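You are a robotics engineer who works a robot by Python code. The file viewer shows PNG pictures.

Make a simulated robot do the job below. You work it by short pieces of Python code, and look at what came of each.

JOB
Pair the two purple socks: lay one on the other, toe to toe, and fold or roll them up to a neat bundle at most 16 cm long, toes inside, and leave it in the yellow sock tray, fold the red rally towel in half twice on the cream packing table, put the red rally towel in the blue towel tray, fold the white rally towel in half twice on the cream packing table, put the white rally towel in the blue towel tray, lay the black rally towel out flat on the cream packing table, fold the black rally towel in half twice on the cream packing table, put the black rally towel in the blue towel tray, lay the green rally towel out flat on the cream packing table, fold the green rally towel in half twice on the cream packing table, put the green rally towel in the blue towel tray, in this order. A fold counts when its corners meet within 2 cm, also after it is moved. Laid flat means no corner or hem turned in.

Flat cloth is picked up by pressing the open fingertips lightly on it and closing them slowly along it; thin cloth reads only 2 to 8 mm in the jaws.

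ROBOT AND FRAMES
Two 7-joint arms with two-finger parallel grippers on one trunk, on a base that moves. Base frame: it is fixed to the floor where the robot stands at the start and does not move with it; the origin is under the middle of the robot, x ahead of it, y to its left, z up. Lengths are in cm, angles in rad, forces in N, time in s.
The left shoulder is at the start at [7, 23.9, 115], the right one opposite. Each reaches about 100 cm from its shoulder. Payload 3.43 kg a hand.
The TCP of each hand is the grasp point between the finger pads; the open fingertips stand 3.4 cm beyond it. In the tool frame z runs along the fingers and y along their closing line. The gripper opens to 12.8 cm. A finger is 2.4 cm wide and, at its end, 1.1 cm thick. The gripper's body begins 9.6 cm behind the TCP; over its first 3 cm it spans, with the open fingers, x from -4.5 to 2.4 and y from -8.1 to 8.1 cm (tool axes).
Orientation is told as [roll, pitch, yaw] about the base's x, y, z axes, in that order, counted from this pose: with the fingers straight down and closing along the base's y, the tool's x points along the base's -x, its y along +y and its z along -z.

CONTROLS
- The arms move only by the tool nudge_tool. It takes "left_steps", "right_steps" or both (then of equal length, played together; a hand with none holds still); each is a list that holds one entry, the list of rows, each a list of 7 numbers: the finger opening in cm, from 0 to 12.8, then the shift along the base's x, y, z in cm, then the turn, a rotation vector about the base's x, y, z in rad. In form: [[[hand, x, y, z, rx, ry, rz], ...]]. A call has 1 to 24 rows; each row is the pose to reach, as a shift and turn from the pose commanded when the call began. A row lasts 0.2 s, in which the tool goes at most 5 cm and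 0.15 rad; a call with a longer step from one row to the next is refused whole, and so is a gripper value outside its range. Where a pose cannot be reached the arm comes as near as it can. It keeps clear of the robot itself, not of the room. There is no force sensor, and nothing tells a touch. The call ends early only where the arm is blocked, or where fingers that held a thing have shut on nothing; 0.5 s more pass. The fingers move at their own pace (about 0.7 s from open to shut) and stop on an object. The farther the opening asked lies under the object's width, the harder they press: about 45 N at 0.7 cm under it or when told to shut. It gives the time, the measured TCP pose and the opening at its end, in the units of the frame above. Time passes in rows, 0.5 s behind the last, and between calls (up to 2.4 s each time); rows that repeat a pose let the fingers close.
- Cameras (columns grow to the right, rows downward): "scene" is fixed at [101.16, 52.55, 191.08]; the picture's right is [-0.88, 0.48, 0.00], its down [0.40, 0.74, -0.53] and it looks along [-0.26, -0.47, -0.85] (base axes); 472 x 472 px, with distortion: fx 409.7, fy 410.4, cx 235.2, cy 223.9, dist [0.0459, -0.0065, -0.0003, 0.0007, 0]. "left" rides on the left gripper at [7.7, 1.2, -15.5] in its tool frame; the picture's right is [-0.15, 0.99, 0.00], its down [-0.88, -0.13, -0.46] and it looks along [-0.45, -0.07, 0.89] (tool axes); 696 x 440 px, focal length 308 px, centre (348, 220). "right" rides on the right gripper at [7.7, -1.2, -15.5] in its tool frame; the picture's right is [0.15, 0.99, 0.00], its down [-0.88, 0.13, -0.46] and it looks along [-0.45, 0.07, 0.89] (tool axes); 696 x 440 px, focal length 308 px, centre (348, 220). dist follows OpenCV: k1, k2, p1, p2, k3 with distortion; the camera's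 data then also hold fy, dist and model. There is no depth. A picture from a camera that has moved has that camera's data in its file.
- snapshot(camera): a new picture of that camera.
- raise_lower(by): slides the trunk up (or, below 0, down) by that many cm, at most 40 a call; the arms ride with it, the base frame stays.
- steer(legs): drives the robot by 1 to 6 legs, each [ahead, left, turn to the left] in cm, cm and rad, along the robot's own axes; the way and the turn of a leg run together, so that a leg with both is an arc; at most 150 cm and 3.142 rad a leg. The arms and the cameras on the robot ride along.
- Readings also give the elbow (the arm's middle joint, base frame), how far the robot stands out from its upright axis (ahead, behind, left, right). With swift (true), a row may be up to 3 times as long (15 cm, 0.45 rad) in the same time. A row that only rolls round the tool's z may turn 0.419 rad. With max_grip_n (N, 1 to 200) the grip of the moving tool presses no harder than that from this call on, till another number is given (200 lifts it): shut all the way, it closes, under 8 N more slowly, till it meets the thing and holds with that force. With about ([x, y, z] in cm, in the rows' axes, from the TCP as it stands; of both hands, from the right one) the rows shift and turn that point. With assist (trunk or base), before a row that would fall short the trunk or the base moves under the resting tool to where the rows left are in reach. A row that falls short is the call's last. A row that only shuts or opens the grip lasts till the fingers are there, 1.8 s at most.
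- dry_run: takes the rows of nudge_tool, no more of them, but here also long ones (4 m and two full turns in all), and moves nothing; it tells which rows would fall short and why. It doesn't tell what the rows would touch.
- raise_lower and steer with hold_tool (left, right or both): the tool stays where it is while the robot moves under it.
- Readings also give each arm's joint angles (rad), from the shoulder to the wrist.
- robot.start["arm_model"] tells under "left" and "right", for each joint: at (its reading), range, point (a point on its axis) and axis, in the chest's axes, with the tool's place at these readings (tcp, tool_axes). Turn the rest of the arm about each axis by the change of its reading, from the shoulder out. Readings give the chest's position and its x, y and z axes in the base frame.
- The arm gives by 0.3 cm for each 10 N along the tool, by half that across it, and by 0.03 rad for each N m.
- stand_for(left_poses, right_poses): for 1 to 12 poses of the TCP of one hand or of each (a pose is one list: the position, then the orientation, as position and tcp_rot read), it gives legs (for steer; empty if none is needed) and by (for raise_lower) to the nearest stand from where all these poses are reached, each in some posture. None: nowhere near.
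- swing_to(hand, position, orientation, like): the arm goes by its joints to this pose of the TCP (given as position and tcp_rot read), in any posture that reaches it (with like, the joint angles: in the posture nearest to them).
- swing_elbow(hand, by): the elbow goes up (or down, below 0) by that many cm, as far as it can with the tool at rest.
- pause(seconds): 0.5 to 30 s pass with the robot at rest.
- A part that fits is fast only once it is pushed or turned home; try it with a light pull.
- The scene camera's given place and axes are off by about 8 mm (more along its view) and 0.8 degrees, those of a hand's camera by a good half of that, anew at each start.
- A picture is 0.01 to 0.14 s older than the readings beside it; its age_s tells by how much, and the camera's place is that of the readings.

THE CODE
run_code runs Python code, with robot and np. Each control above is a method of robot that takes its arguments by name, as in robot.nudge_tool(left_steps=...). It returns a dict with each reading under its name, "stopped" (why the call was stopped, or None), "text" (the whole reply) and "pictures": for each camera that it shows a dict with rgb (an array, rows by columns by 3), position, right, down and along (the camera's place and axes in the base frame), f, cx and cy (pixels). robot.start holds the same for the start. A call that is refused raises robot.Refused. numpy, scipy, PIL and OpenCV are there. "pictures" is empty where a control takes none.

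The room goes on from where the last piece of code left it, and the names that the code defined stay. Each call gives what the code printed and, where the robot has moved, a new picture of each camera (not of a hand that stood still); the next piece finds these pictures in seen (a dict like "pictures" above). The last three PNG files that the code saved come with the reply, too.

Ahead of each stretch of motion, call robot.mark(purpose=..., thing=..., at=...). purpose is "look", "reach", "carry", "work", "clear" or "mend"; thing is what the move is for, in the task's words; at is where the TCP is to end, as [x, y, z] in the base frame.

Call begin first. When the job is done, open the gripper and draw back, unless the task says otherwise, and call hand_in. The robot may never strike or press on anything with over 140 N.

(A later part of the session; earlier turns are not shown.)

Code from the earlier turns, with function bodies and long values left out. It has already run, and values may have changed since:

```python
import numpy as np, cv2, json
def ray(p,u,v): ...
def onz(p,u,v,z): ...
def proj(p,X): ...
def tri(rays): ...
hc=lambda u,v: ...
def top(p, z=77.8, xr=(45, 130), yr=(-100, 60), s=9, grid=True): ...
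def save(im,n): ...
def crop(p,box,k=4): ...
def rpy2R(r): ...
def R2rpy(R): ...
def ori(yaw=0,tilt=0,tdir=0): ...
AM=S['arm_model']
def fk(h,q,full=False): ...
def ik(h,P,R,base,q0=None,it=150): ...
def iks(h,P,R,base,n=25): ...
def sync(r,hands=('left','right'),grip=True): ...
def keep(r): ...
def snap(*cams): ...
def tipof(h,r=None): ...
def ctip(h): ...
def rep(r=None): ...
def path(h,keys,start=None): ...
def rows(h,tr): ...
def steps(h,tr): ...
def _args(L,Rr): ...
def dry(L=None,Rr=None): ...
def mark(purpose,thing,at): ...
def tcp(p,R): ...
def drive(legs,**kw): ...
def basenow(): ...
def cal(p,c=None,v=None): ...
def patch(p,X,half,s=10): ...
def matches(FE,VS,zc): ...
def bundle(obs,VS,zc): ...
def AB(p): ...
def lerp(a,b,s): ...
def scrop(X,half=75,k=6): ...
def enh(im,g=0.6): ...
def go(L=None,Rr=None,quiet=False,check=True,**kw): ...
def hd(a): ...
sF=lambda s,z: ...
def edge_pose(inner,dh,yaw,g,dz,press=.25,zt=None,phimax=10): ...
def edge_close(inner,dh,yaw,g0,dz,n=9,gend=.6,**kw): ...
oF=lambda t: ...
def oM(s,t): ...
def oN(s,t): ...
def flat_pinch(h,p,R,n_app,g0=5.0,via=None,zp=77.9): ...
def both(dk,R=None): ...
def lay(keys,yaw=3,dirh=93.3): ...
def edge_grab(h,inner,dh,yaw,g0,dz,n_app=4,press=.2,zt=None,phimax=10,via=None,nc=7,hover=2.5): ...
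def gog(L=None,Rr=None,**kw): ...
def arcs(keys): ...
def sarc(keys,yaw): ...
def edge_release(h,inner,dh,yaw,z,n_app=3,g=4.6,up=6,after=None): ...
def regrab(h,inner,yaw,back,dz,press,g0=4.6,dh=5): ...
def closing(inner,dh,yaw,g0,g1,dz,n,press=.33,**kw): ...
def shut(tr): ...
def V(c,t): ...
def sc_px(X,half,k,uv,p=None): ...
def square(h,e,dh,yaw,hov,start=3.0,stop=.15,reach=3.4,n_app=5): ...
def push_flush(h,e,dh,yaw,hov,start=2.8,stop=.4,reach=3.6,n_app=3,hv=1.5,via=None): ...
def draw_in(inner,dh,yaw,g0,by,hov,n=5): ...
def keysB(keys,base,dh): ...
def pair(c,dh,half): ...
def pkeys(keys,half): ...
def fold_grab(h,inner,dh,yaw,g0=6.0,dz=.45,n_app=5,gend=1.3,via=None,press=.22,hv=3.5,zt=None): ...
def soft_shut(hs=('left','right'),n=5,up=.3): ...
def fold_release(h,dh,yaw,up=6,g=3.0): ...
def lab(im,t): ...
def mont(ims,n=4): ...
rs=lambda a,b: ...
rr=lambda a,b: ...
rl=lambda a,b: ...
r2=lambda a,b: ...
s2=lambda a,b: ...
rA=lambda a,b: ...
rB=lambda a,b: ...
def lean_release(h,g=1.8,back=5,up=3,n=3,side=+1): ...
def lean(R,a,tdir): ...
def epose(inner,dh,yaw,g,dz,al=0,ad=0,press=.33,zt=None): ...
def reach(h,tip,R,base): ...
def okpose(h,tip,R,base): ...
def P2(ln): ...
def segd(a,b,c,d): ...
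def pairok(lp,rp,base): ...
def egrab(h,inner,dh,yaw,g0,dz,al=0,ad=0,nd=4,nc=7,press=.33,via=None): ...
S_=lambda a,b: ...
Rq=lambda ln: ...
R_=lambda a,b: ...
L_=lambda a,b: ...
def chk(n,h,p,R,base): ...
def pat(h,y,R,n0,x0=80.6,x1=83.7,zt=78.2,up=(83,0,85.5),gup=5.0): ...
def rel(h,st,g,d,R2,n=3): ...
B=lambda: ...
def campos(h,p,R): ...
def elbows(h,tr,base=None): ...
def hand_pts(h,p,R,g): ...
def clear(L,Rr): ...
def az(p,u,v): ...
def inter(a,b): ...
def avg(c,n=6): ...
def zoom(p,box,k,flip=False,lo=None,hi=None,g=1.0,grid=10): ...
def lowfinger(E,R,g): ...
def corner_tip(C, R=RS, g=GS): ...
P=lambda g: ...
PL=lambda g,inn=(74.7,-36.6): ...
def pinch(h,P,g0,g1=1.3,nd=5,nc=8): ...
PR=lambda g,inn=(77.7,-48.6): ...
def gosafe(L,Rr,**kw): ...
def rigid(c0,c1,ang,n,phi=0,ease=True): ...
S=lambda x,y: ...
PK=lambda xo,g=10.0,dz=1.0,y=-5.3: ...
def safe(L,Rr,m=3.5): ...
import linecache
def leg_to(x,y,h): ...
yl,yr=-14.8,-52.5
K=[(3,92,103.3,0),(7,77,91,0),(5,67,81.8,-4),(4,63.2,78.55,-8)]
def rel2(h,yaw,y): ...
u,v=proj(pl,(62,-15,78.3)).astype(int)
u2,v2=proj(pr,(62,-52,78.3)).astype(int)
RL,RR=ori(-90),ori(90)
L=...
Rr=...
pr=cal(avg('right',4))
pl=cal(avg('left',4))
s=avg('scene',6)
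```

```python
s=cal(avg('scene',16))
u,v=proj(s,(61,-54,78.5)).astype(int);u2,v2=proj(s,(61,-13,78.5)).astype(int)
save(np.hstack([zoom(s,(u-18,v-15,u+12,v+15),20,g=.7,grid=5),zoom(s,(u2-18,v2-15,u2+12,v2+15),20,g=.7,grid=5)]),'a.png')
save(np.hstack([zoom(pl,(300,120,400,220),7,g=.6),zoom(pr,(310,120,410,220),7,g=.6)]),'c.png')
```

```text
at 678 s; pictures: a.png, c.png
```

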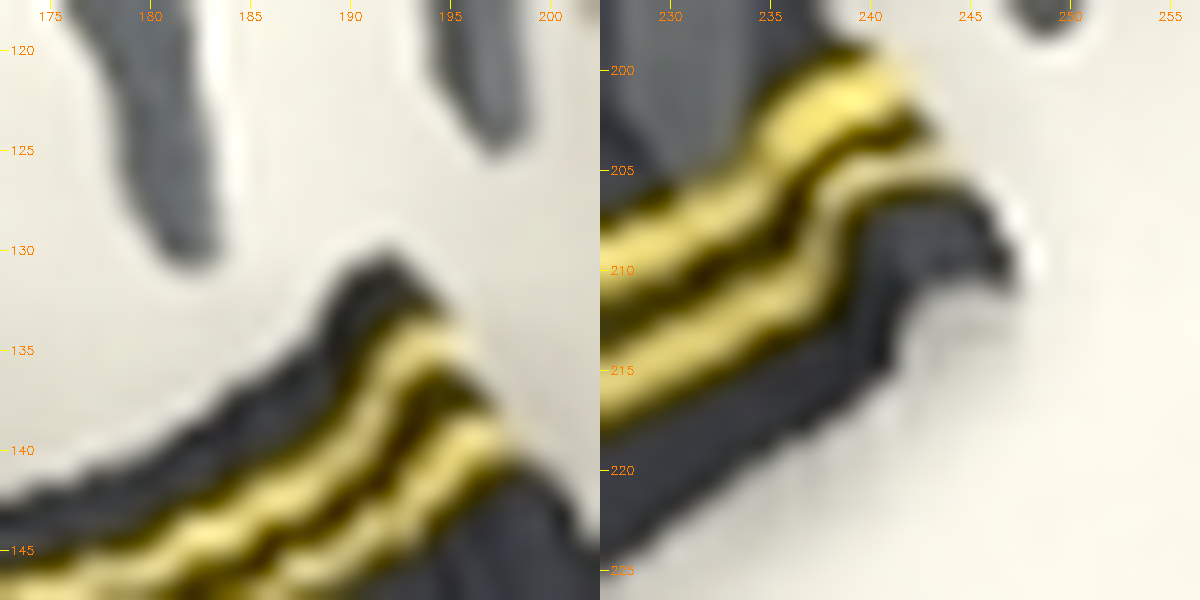

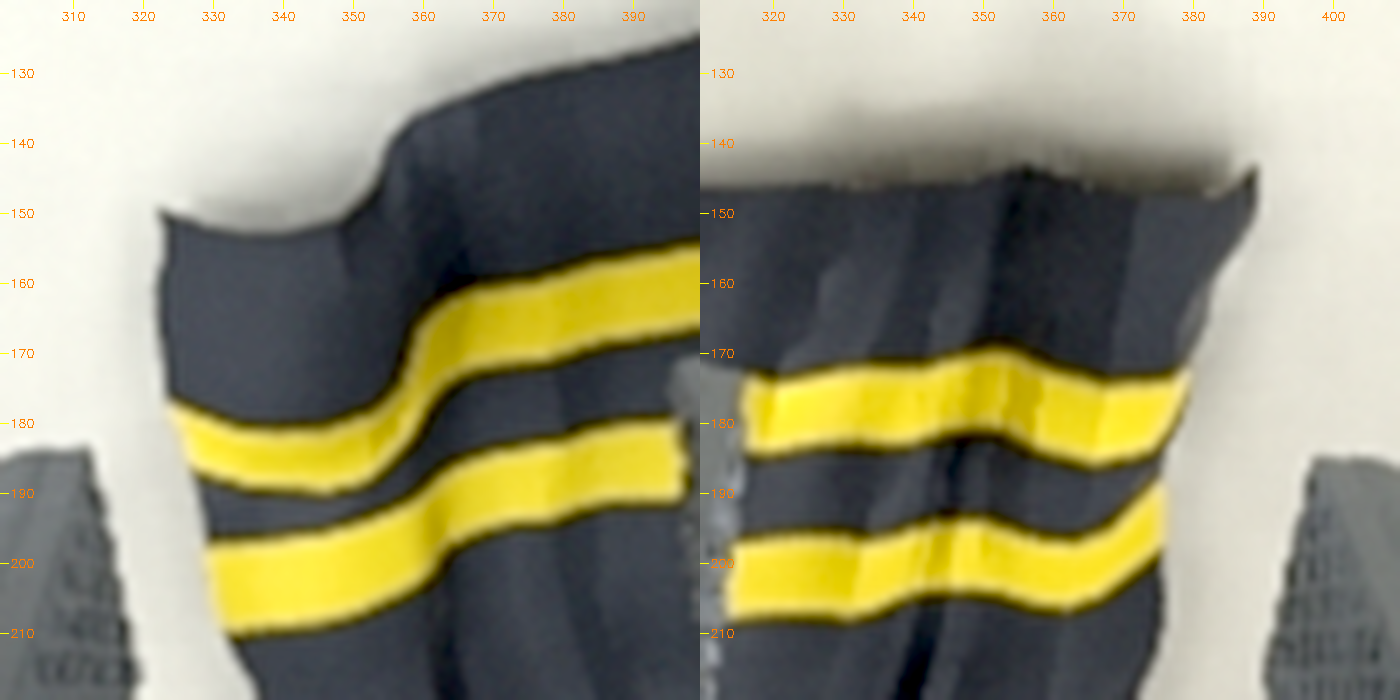

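```python
print('R corner',tri([ray(s,192.2,129.7),ray(pr,389,143.5)]),'stripe',tri([ray(s,195.7,134.6),ray(pr,377.3,177.5)]),tri([ray(s,197.8,138.8),ray(pr,376,194)]))
print('L corner',tri([ray(s,247.4,211.4),ray(pl,322.3,149.5)]),'stripe',tri([ray(s,244.2,204.6),ray(pl,325,181.5)]),tri([ray(s,241,200),ray(pl,330,203.5)]))
print('far',onz(pl,684,84,78.2),onz(pr,35.5,99,78.2))
```

```text
R corner (array([ 60.16870734, -54.34195294,  79.82534069]), [0.25, 0.25]) stripe (array([ 60.32418158, -51.47694933,  79.78661736]), [0.04, 0.04]) (array([ 60.18857838, -49.81522697,  79.10826147]), [0.18, 0.18])
L corner (array([ 60.28894127, -12.83893989,  78.71730087]), [0.04, 0.04]) stripe (array([ 60.14366698, -15.23368917,  79.54575852]), [0.02, 0.02]) (array([ 60.30134647, -17.03816271,  80.0304216 ]), [0.04, 0.04])
far [ 87.59207377 -12.14481796  78.2       ] [ 87.05896167 -53.36347637  78.2       ]
at 678 s; pictures: none, as the robot has not moved
```

```python
ks=sorted([k for k in linecache.cache if k.startswith('code')],key=lambda k:int(''.join(c for c in k if c.isdigit())))
print('table corner',onz(s,388.5,351,78))
save(top(pl,12,xr=(-10,70),yr=(-75,5),s=8),'a.png')
save(top(pr,12,xr=(-10,70),yr=(-75,5),s=8),'b.png')
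def ok2(h,p,R,base):
    best=None
    for q7 in (-1.9,0,1.5):
        q,e,el=ik(h,tcp(np.array(p,float),R),R,base,q0=np.array([1.6,.4,-1.75,1.7,1.7,-1.4,q7]),it=120)
        rg=np.array(AM[h]['range']);m=np.minimum(q-rg[:,0],rg[:,1]-q).min() if e<.1 else -e
        if best is None or m>best[0]: best=(m,q,el)
    return '%.2f(q4 %.2f,el %d)'%(best[0],best[1][3],best[2][1])
b0=B()
print('fold1 final',[ok2('left',(84,-14.5,79.6),ori(-90,37,180),b) for b in (b0,(21.5,-35,0,108))],[ok2('right',(83.5,-51.5,79.6),ori(90,37,180),b) for b in (b0,(21.5,-35,0,108))])
for base in [(27,-26,0,115),(29,-26,0,115),(29,-23,0,115)]:
    print(base,'mirror fold2: R far grab',ok2('right',(84.5,-51,78),lean(ori(180),9,180),base),'L near grab',ok2('left',(75.6,-51,78),lean(ori(0),9,0),base),'R end',ok2('right',(84.5,-15,80),lean(ori(180,27,-90),13,180),base),'L end',ok2('left',(75.6,-15.8,81),lean(ori(0,27,-90),10,0),base))
for base in [(34,14,0,115),(32,10,.45,115),(34,8,.35,115),(34,5,.45,115)]:
    print(base,[ok2(h,p,R,base) for h,p,R in [('right',(110,23,91),lean(ori(180),3,180)),('left',(98.5,23,91),lean(ori(0),7,0)),('right',(110,8,82),lean(ori(180),3,180)),('left',(98.5,8,82),lean(ori(0),7,0))]])
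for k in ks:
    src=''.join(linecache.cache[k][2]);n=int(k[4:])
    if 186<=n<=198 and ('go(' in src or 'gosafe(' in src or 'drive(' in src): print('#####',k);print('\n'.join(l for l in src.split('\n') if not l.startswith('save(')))
```

```text
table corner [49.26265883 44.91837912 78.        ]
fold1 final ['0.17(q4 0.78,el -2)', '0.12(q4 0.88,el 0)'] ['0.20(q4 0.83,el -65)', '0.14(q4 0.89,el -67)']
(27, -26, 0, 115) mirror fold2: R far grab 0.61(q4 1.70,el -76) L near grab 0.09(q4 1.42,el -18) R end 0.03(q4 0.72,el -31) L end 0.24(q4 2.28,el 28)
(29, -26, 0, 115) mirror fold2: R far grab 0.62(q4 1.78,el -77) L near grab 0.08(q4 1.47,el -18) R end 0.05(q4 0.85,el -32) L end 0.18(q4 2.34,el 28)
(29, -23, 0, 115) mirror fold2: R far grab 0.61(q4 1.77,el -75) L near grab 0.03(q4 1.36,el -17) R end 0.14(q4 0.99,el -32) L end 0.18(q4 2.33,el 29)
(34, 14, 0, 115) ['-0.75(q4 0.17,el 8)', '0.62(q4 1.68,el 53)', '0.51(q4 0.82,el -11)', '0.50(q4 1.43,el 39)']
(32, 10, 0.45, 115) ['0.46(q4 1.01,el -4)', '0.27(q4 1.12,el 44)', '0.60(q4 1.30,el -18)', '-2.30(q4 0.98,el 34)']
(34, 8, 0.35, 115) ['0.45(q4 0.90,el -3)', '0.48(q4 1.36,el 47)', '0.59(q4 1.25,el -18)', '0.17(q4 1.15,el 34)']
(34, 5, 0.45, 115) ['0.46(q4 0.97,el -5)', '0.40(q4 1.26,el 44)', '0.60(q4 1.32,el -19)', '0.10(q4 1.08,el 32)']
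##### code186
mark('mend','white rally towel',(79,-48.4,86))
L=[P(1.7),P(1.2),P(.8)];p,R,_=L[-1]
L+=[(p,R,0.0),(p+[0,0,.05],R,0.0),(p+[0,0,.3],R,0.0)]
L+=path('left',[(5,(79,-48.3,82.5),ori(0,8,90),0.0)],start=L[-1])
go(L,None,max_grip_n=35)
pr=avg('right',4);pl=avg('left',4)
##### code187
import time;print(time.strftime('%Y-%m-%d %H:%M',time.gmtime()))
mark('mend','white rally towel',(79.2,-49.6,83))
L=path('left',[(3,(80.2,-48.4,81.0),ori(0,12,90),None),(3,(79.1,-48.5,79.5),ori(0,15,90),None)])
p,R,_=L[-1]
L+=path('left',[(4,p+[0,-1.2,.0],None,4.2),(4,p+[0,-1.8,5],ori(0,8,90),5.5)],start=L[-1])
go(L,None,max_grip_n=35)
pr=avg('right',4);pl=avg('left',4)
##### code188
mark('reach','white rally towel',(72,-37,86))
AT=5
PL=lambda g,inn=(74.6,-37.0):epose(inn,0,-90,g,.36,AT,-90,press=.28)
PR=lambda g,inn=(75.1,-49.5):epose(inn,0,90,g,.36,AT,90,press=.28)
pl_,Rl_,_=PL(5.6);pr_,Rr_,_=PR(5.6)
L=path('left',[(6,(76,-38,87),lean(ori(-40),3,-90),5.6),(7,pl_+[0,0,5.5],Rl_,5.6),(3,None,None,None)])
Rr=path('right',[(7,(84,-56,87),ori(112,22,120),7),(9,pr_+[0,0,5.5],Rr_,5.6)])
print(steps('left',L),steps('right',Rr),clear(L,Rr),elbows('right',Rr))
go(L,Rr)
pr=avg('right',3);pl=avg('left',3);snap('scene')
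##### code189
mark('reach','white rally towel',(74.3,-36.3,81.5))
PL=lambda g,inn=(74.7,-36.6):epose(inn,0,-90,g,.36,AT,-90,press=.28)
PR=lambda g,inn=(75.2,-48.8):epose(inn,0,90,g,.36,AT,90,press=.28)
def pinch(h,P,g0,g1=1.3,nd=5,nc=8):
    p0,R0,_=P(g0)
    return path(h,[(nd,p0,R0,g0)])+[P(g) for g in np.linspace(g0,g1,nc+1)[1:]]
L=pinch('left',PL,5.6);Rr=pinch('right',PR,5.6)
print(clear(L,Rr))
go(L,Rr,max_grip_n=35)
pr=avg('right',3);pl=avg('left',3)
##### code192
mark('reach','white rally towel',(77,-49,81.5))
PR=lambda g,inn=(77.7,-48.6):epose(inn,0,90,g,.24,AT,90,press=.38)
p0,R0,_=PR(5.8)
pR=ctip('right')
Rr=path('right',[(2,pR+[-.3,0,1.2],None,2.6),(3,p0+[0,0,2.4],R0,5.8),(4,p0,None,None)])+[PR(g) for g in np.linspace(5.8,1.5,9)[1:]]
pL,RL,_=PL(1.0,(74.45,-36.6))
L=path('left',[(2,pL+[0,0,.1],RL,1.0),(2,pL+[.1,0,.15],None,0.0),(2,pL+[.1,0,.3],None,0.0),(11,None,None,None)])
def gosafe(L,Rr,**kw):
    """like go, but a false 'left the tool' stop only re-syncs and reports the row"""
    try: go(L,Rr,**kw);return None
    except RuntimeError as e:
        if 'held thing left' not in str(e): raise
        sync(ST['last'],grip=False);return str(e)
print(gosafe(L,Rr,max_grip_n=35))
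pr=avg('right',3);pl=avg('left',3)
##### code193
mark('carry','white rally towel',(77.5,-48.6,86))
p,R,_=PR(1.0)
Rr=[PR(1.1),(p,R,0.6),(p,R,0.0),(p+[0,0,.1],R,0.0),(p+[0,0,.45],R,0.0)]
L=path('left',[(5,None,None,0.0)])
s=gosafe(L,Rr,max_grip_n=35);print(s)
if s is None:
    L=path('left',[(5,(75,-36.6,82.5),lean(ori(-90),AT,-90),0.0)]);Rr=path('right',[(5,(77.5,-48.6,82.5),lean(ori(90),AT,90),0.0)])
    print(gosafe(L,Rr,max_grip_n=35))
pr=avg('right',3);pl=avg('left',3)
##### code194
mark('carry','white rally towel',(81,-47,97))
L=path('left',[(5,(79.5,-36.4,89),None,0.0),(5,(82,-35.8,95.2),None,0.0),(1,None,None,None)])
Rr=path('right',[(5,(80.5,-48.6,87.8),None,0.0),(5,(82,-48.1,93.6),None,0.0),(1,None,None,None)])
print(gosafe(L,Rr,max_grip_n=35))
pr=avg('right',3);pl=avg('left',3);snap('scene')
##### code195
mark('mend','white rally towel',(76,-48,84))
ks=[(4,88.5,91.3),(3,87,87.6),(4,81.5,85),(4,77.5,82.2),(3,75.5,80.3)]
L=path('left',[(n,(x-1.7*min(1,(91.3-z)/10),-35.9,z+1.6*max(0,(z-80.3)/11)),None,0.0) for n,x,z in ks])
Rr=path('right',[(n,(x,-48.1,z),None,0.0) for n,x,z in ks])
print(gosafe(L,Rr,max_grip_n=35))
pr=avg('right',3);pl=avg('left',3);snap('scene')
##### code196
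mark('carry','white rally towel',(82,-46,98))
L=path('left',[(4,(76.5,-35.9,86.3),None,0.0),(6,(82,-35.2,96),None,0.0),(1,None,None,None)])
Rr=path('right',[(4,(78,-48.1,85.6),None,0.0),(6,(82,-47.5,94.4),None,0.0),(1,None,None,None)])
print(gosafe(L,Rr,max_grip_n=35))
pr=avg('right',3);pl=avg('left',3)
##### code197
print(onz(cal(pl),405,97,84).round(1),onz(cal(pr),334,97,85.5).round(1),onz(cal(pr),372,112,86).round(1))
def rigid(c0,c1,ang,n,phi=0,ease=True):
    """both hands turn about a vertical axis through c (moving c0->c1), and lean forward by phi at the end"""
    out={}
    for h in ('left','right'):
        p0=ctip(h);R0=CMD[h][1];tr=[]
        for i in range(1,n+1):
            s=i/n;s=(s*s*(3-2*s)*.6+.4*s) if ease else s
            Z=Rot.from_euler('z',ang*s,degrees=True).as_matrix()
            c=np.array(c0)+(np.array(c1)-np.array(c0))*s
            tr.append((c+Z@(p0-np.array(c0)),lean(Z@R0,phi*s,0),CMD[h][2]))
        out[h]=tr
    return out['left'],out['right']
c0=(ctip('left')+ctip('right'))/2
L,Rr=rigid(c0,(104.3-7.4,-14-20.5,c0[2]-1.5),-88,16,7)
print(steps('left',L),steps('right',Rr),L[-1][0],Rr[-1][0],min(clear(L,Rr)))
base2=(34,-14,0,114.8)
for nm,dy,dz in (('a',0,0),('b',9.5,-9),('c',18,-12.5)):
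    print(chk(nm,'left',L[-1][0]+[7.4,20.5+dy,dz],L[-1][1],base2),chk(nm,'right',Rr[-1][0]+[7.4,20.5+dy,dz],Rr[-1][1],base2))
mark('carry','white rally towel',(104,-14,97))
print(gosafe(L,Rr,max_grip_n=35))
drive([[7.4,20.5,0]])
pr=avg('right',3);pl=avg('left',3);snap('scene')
at 678 s; pictures: a.png, b.png
```

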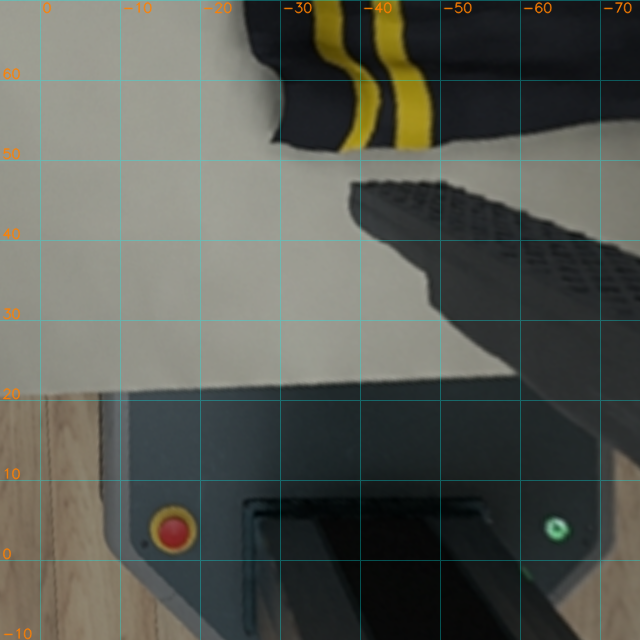

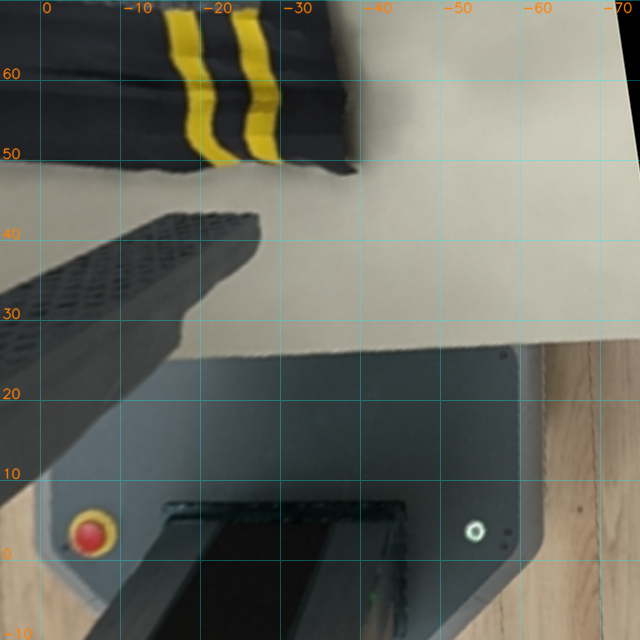

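```python
robot.pause(seconds=1.0)
mark('reach','black rally towel',(62.6,-52,81.3))
L=egrab('left',(62.9,-15.1),0,-90,4.8,.1,nd=5);Rr=egrab('right',(62.9,-52.0),0,90,4.8,.1,nd=5)
safe(L,Rr);go(L,Rr,max_grip_n=20)
pr=cal(avg('right',2));pl=cal(avg('left',2))
save(np.hstack([zoom(pl,(300,130,440,250),5,g=.6),zoom(pr,(270,130,410,250),5,g=.6)]),'a.png')
```

```text
clear 27.9 [(np.float64(1.42), 0.015), (np.float64(1.42), 0.015)]
t 682.4 stopped None base [21.47, -34.99, 0.006] chest z 114.84
  left tip [ 62.61 -15.27  78.13] err [ 0.01 -0.16  0.07] [-0.003  0.001 -0.005] grip 0.27 q [ 1.58  0.79 -1.93  2.42  1.24 -1.34  0.09] elb [60.3, 17.5, 114.0]
  right tip [ 62.56 -52.01  78.13] err [-0.05 -0.01  0.07] [ 0.    -0.004  0.003] grip 0.27 q [ 1.44  0.75 -1.76  2.42  1.23 -1.47  0.14] elb [61.9, -85.5, 109.7]
at 682 s; pictures: scene, right, left, a.png
```

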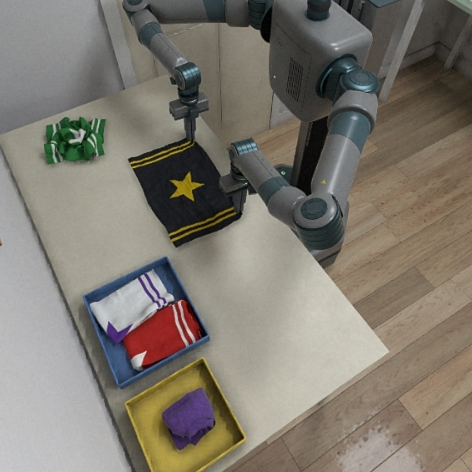

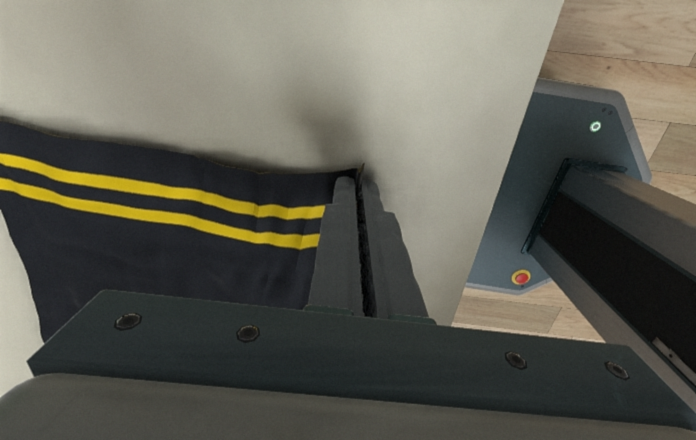

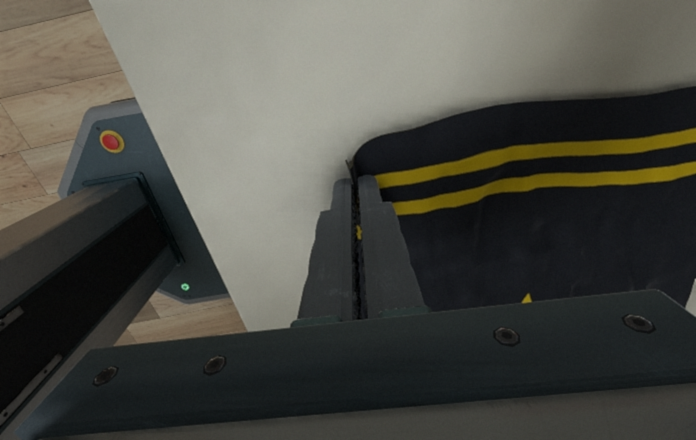

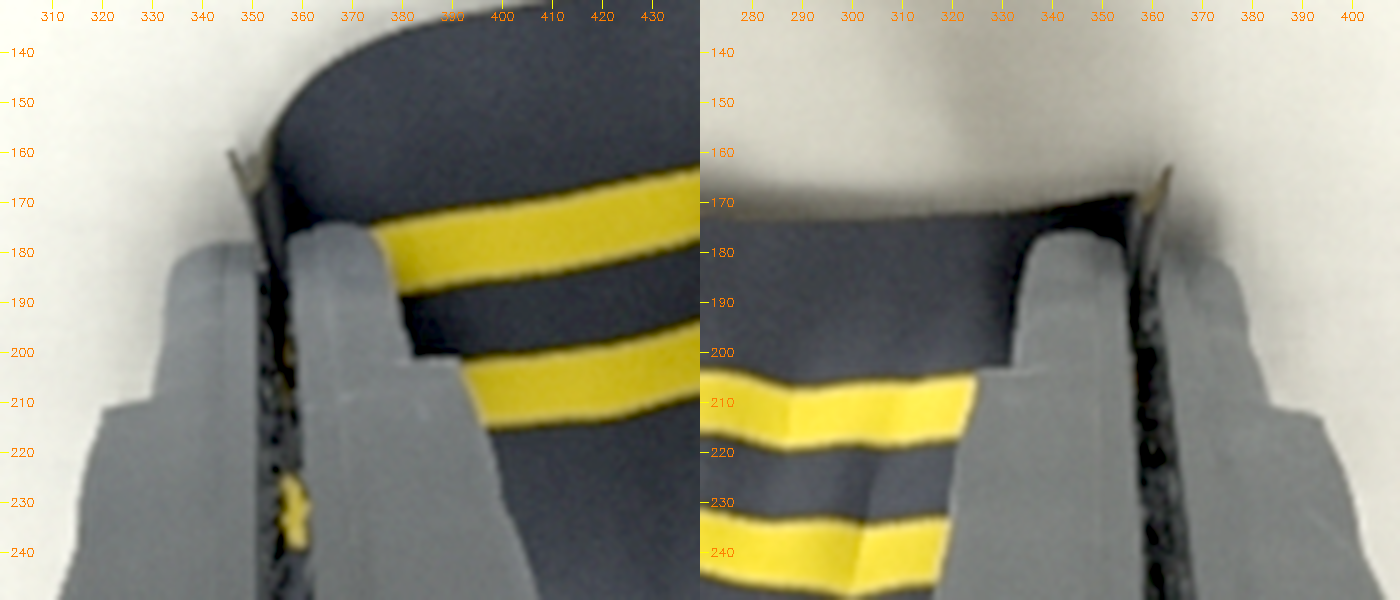

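```python
mark('work','black rally towel',(83.4,-52,82.8))
K=[(3,63.8,81.5,5),(4,67,86.5,14),(3,71.2,88.4,19),(4,76.2,85.1,26),(5,81.4,80.1,35)]
L=path('left',[(n,(x,-15.15,z),ori(-90,a,180),None) for n,x,z,a in K])
Rr=path('right',[(n,(x-.2,-52.0,z),ori(90,a,180),None) for n,x,z,a in K])
safe(L,Rr);print(gosafe(L,Rr,max_grip_n=20))
pr=cal(avg('right',4));pl=cal(avg('left',4));s=cal(avg('scene',6))
save(np.hstack([enh(top(pl,78.3,xr=(68,92),yr=(-24,-8),s=36),.55),enh(top(pr,78.3,xr=(68,92),yr=(-58,-42),s=36),.55)]),'a.png')
save(enh(top(s,78.2,xr=(62,100),yr=(-62,-5),s=16),.6),'b.png')
```

```text
clear 27.9 [(np.float64(1.74), 0.049), (np.float64(1.74), 0.049)]
t 686.8 stopped None base [21.46, -34.99, 0.006] chest z 114.72
  left tip [ 81.44 -15.33  80.13] err [ 0.03 -0.17  0.03] [-0.002 -0.004  0.002] grip 0.27 q [ 1.52  0.39 -1.84  1.07  2.04 -1.77 -0.91] elb [68.9, 2.4, 111.6]
  right tip [ 81.17 -52.09  80.09] err [-0.05 -0.09  0.  ] [-0.    -0.007 -0.002] grip 0.27 q [ 1.44  0.38 -1.68  1.1   1.94 -1.83 -0.82] elb [69.2, -71.7, 109.3]
None
at 688 s; pictures: scene, right, left, a.png, b.png
```

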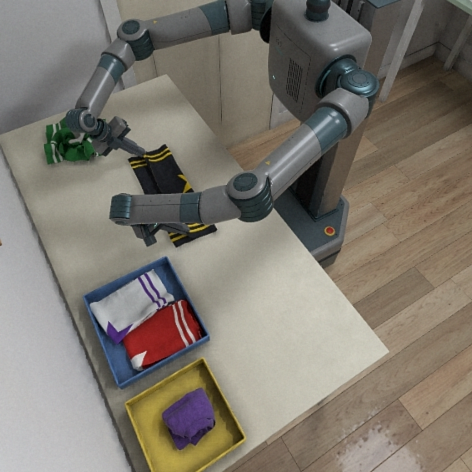

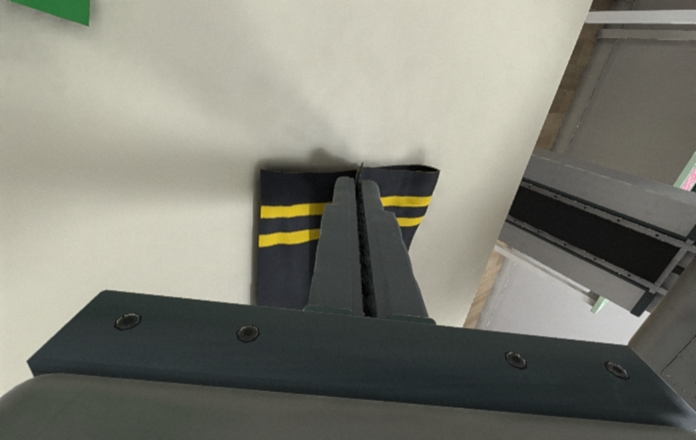

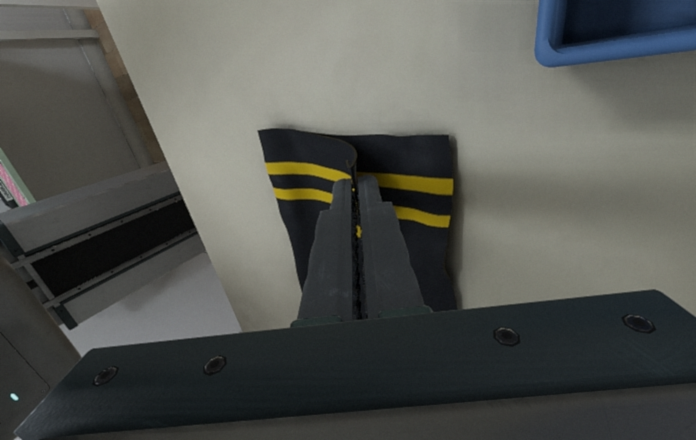

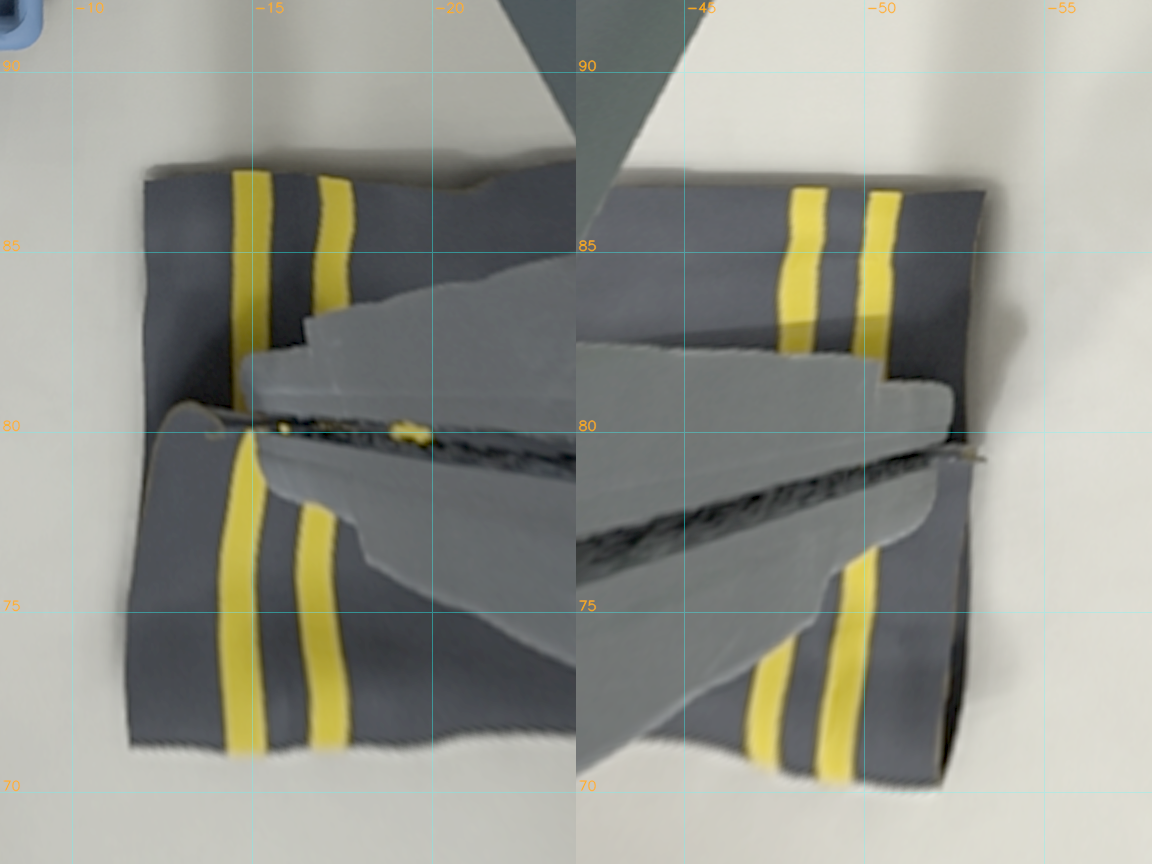

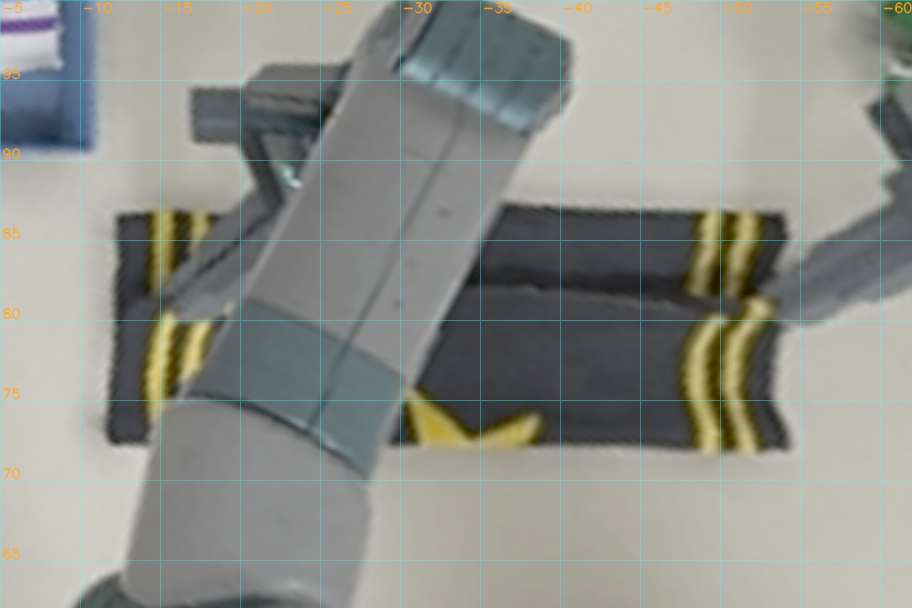

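```python
mark('work','black rally towel',(85.6,-51.8,82.4))
L=path('left',[(4,(83.8,-15.15,79.6),ori(-90,37,180),None)])
Rr=path('right',[(4,(83.5,-51.75,79.65),ori(90,37,180),None)])
print(gosafe(L,Rr,max_grip_n=20,quiet=True))
mark('clear','black rally towel',(85,-52,91))
L=path('left',lean_release('left',g=2.4,back=4,up=2.5)+[(4,(85,-15.5,86.5),ori(-90,14,180),5.5)])
Rr=path('right',lean_release('right',g=2.4,back=4,up=2.5)+[(4,(84.5,-51.5,86.5),ori(90,14,180),5.5)])
safe(L,Rr);print(gosafe(L,Rr))
pr=cal(avg('right',4));pl=cal(avg('left',4));s=cal(avg('scene',6))
save(np.hstack([enh(top(pl,78.4,xr=(68,92),yr=(-26,-8),s=36),.55),enh(top(pr,78.4,xr=(68,92),yr=(-58,-40),s=36),.55)]),'a.png')
save(enh(top(s,78.2,xr=(62,100),yr=(-62,-5),s=16),.6),'b.png')
```

```text
None
clear 27.0 [(np.float64(2.03), 0.1), (np.float64(2.04), 0.1)]
t 692.1 stopped None base [21.46, -34.99, 0.006] chest z 114.79
  left tip [ 85.04 -15.6   86.47] err [ 0.03 -0.12 -0.03] [ 0.004 -0.003 -0.003] grip 5.46 q [ 1.69  0.51 -1.83  1.4   1.89 -1.55 -0.73] elb [66.8, 7.3, 118.7]
  right tip [ 84.51 -51.57  86.46] err [ 0.01 -0.07 -0.04] [ 0.    -0.001  0.001] grip 5.46 q [ 1.64  0.5  -1.74  1.43  1.84 -1.59 -0.66] elb [67.8, -76.4, 117.1]
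None
at 692 s; pictures: scene, right, left, a.png, b.png
```

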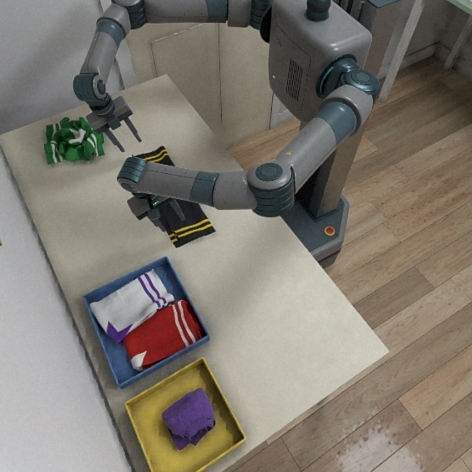

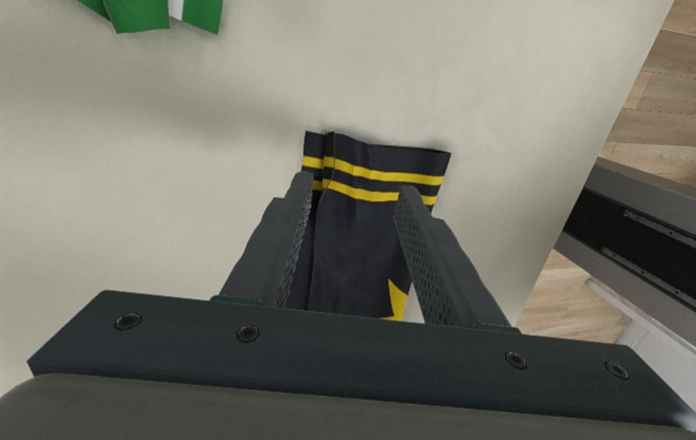

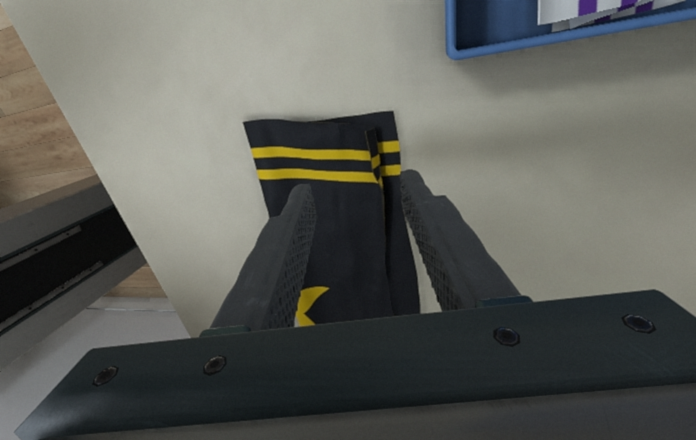

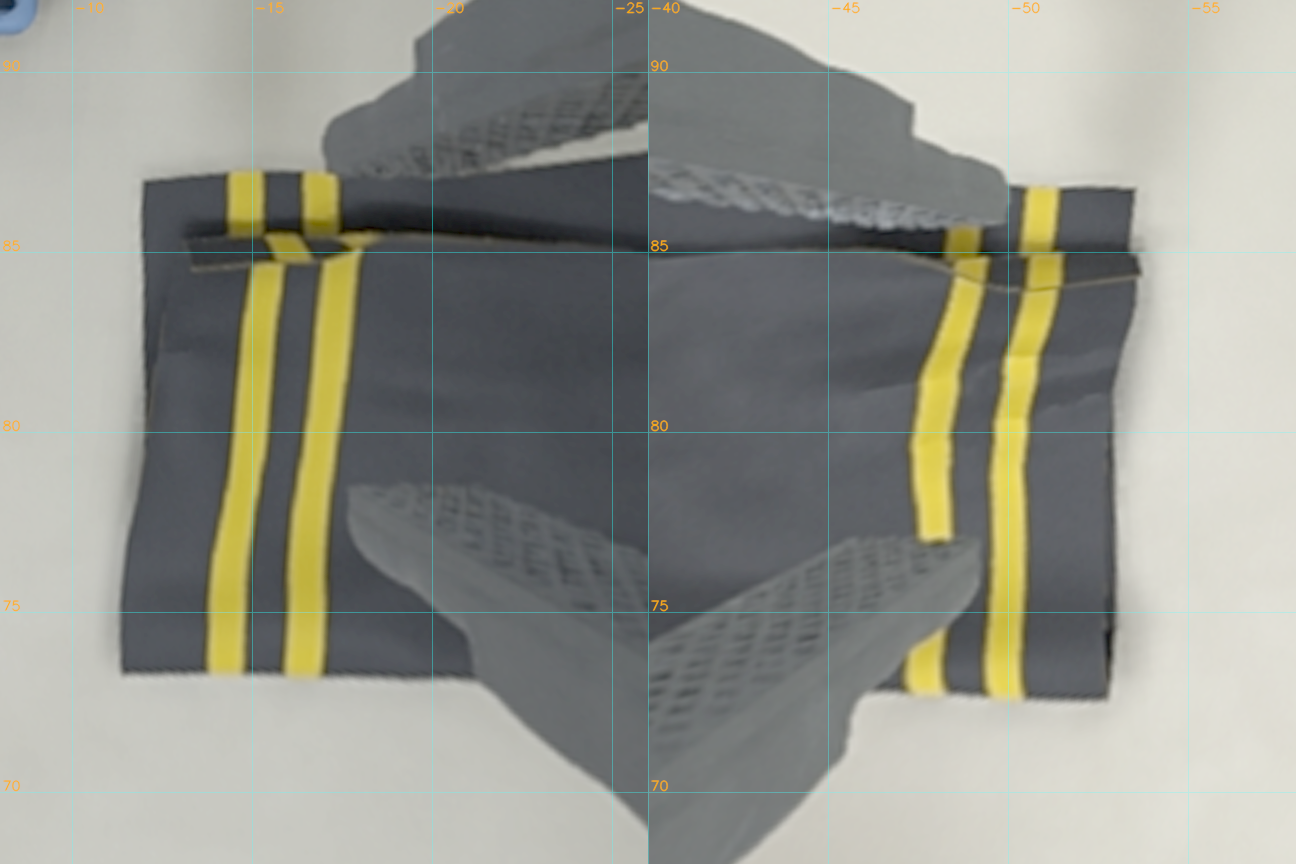

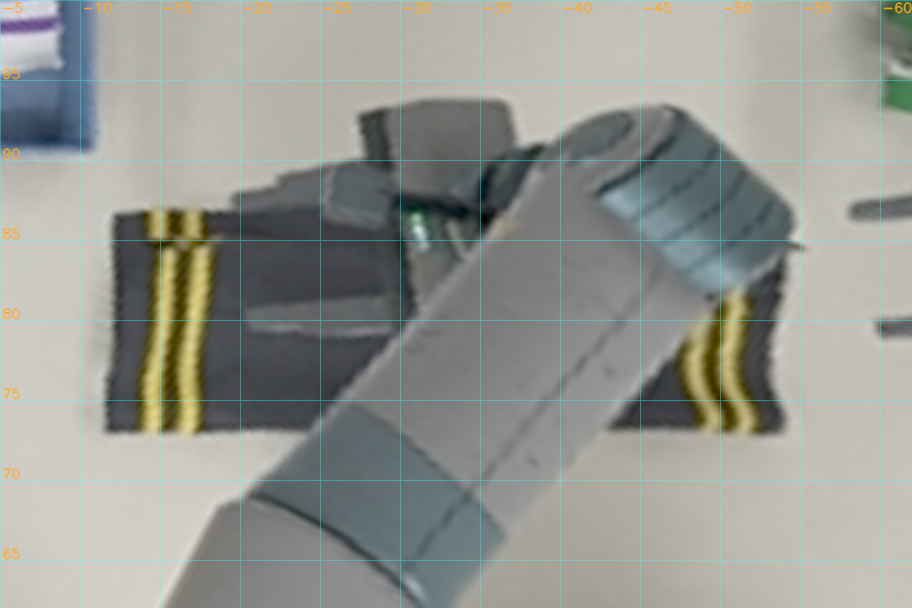

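```python
def mg(h,p,R,base):
    best=(-9,None,None)
    for q7 in (-1.9,1.5):
        q,e,el=ik(h,tcp(np.array(p,float),R),R,base,q0=np.array([1.6,.4,-1.75,1.7,1.7,-1.4,q7]),it=80)
        rg=np.array(AM[h]['range']);m=np.minimum(q-rg[:,0],rg[:,1]-q).min() if e<.1 else -e
        if m>best[0]: best=(m,q,el)
    return best
optA=[('right',(84.5,-51,78),lean(ori(180),9,180)),('left',(75.6,-51,78),lean(ori(0),9,0)),('right',(84.5,-15,80),lean(ori(180,27,-90),13,180)),('left',(75.6,-15.8,81),lean(ori(0,27,-90),10,0))]
optB=[('left',(84.5,-51,78),lean(ori(-180),9,180)),('right',(75.6,-51,78),lean(ori(0),9,0)),('left',(84.5,-15,80),lean(ori(-180,27,-90),13,180)),('right',(75.6,-15.8,81),lean(ori(0,27,-90),10,0))]
for nm,opt in (('Rfar',optA),('Lfar',optB)):
    res=[]
    for bx in (22,26,30):
        for by in (-35,-30,-25,-20):
            for bh in (-.2,0,.2):
                ms=[mg(h,p,R,(bx,by,bh,114.8))[0] for h,p,R in opt];res.append((round(min(ms),2),bx,by,bh,np.round(ms,2).tolist()))
    print(nm);[print('  ',r) for r in sorted(res,reverse=True)[:4]]
    print('  here',[round(mg(h,p,R,B())[0],2) for h,p,R in opt])
```

```text
Rfar
   (np.float64(0.08), 30, -35, 0.2, [0.55, 0.1, 0.08, 0.31])
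   (np.float64(0.05), 30, -25, 0, [0.62, 0.05, 0.08, 0.15])
   (np.float64(0.03), 26, -25, 0, [0.6, 0.06, 0.03, 0.27])
   (np.float64(-0.38), 26, -35, 0.2, [0.64, 0.1, -0.38, 0.43])
  here [np.float64(0.59), np.float64(0.29), np.float64(-8.37), np.float64(0.43)]
Lfar
   (np.float64(0.05), 26, -20, -0.2, [0.09, 0.43, 0.73, 0.05])
   (np.float64(0.04), 30, -20, -0.2, [0.15, 0.3, 0.6, 0.04])
   (np.float64(0.03), 30, -30, 0, [0.15, 0.15, 0.75, 0.03])
   (np.float64(0.03), 26, -30, 0, [0.1, 0.27, 0.67, 0.03])
  here [np.float64(0.16), np.float64(0.42), np.float64(0.47), np.float64(-2.41)]
at 692 s; pictures: none, as the robot has not moved
```

```python
def pat2(h,y,R,n0,x0,x1,dy=0,zt=78.2,up=None,gup=5.0,g=1.5,Rup=None):
    return path(h,[(n0,(x0-.3,y,81.6),R,g),(3,(x0+.2,y,79.15),None,None),(4,(x1-.2,y+dy,78.75),None,None),(2,(x1,y+dy,zt+.04),None,None),(1,(x1,y+dy,zt),None,None),(4,up,Rup,gup)])
mark('work','black rally towel',(85.3,-51.4,81.6))
L=pat2('left',-15.2,ori(-180),11,82.2,85.7,.4,up=(85,-17,85.5))
Rr=pat2('right',-51.7,ori(0),11,81.8,85.4,.3,up=(82,-51.5,85.5))
safe(L,Rr);print(gosafe(L,Rr))
pr=cal(avg('right',4));pl=cal(avg('left',4));s=cal(avg('scene',6))
save(np.hstack([enh(top(pl,78.4,xr=(68,92),yr=(-26,-8),s=36),.55),enh(top(pr,78.4,xr=(68,92),yr=(-58,-40),s=36),.55)]),'a.png')
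save(enh(top(s,78.2,xr=(62,100),yr=(-62,-5),s=16),.6),'b.png')
```

```text
clear 18.0 [(np.float64(3.15), 0.144), (np.float64(3.31), 0.144)]
t 698.2 stopped None base [21.46, -34.99, 0.006] chest z 114.68
  left tip [ 85.1  -17.16  85.45] err [ 0.11 -0.15 -0.05] [-0.004  0.002  0.002] grip 4.95 q [ 1.66  0.59 -1.76  1.66  1.63 -1.42 -2.08] elb [65.4, 10.3, 117.4]
  right tip [ 81.99 -51.58  85.53] err [-0.01 -0.08  0.03] [ 0.     0.    -0.002] grip 4.95 q [ 1.73  0.6  -1.86  1.79  1.66 -1.35  1.16] elb [65.4, -80.5, 119.8]
None
at 698 s; pictures: scene, right, left, a.png, b.png
```

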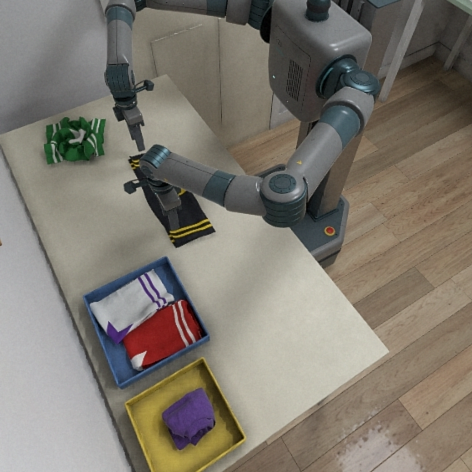

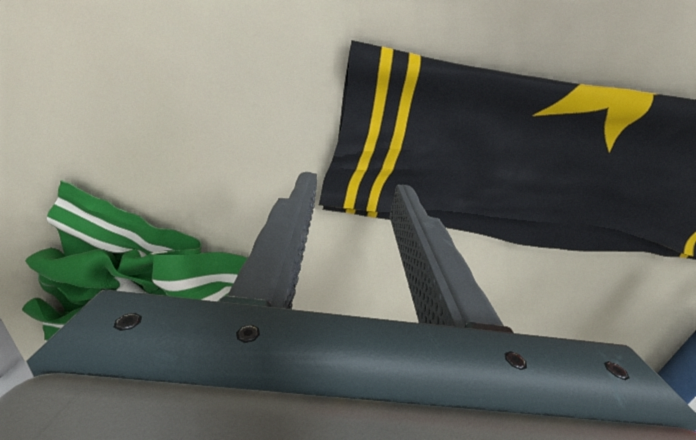

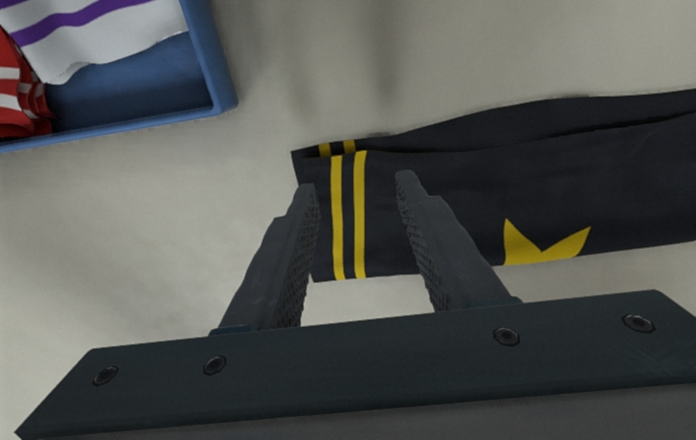

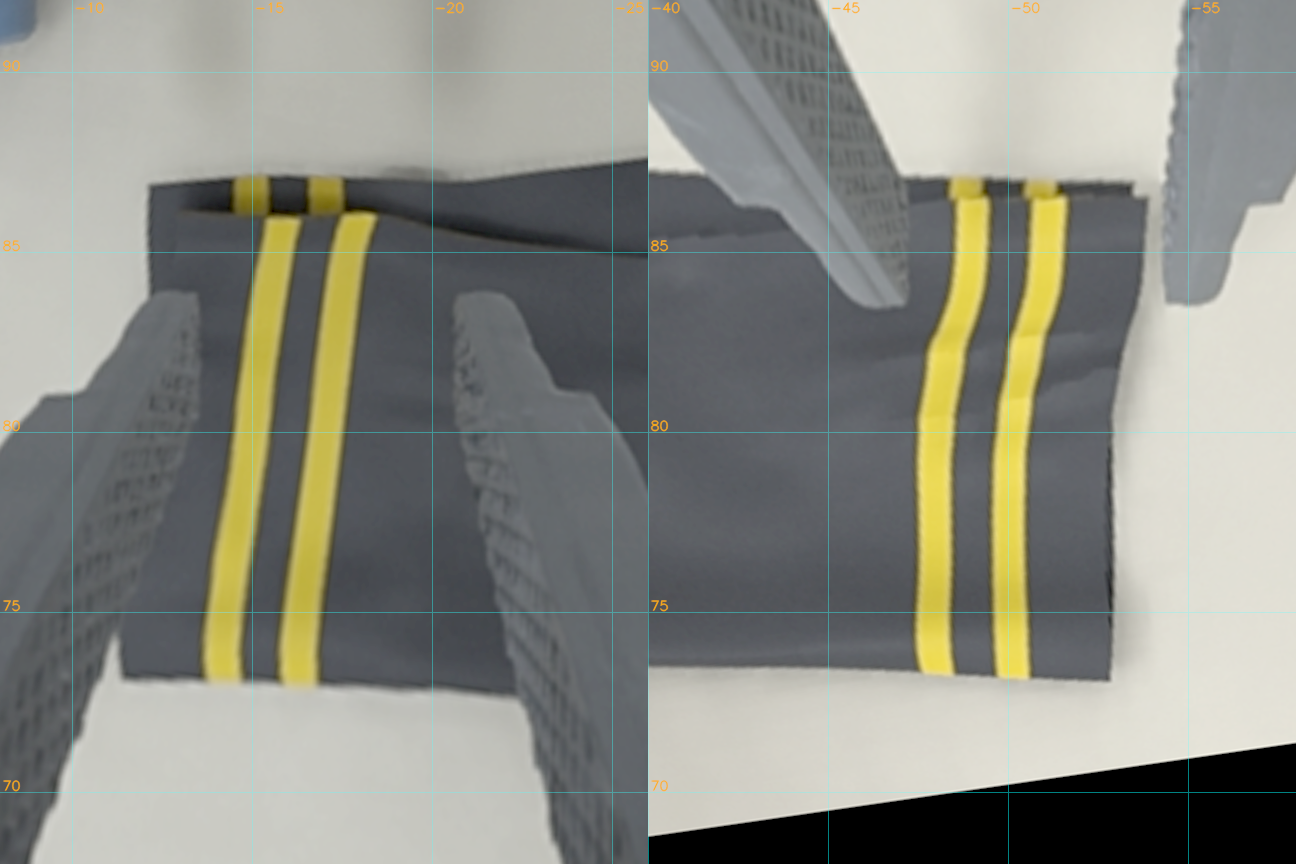

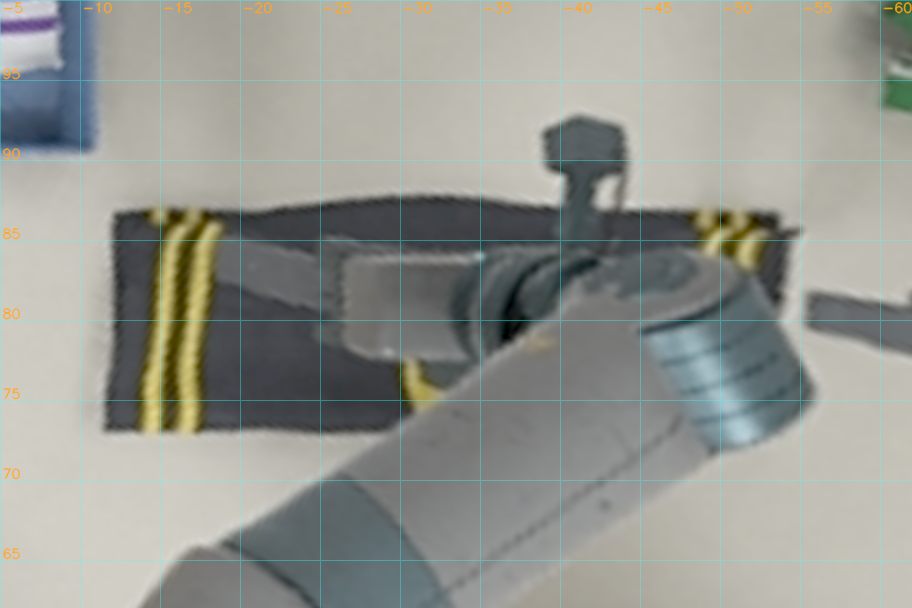

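```python
pr=cal(avg('right',12));pl=cal(avg('left',12))
save(np.vstack([zoom(pl,(280,80,696,180),3,lo=5,hi=70,g=.8,grid=20),zoom(pr,(280,180,696,280),3,lo=10,hi=90,g=.8,grid=20)]),'a.png')
def topc(p,z,xr,yr,s,lo,hi):
    im=top(p,z,xr=xr,yr=yr,s=s,grid=False).astype(float);im=(255*np.clip((im-lo)/(hi-lo),0,1)**.8).astype(np.uint8);im=np.ascontiguousarray(im)
    for x in range(int(np.ceil(xr[0]/5))*5,int(xr[1])+1,5):
        r=int(round((xr[1]-x)*s));cv2.line(im,(0,r),(25,r),(0,255,255),1);cv2.line(im,(im.shape[1]-25,r),(im.shape[1],r),(0,255,255),1);cv2.putText(im,str(x),(2,r-2),0,.45,(255,128,0),1,cv2.LINE_AA)
    for y in range(int(np.ceil(yr[0]/5))*5,int(yr[1])+1,5):
        c=int(round((yr[1]-y)*s));cv2.line(im,(c,0),(c,25),(0,255,255),1);cv2.line(im,(c,im.shape[0]-25),(c,im.shape[0]),(0,255,255),1);cv2.putText(im,str(y),(c+2,12),0,.45,(255,128,0),1,cv2.LINE_AA)
    return im
save(np.vstack([topc(pl,78.5,(70,91),(-57,-9),24,5,70),topc(pr,78.5,(70,91),(-57,-9),24,10,90)]),'b.png')
```

```text
at 698 s; pictures: a.png, b.png
```

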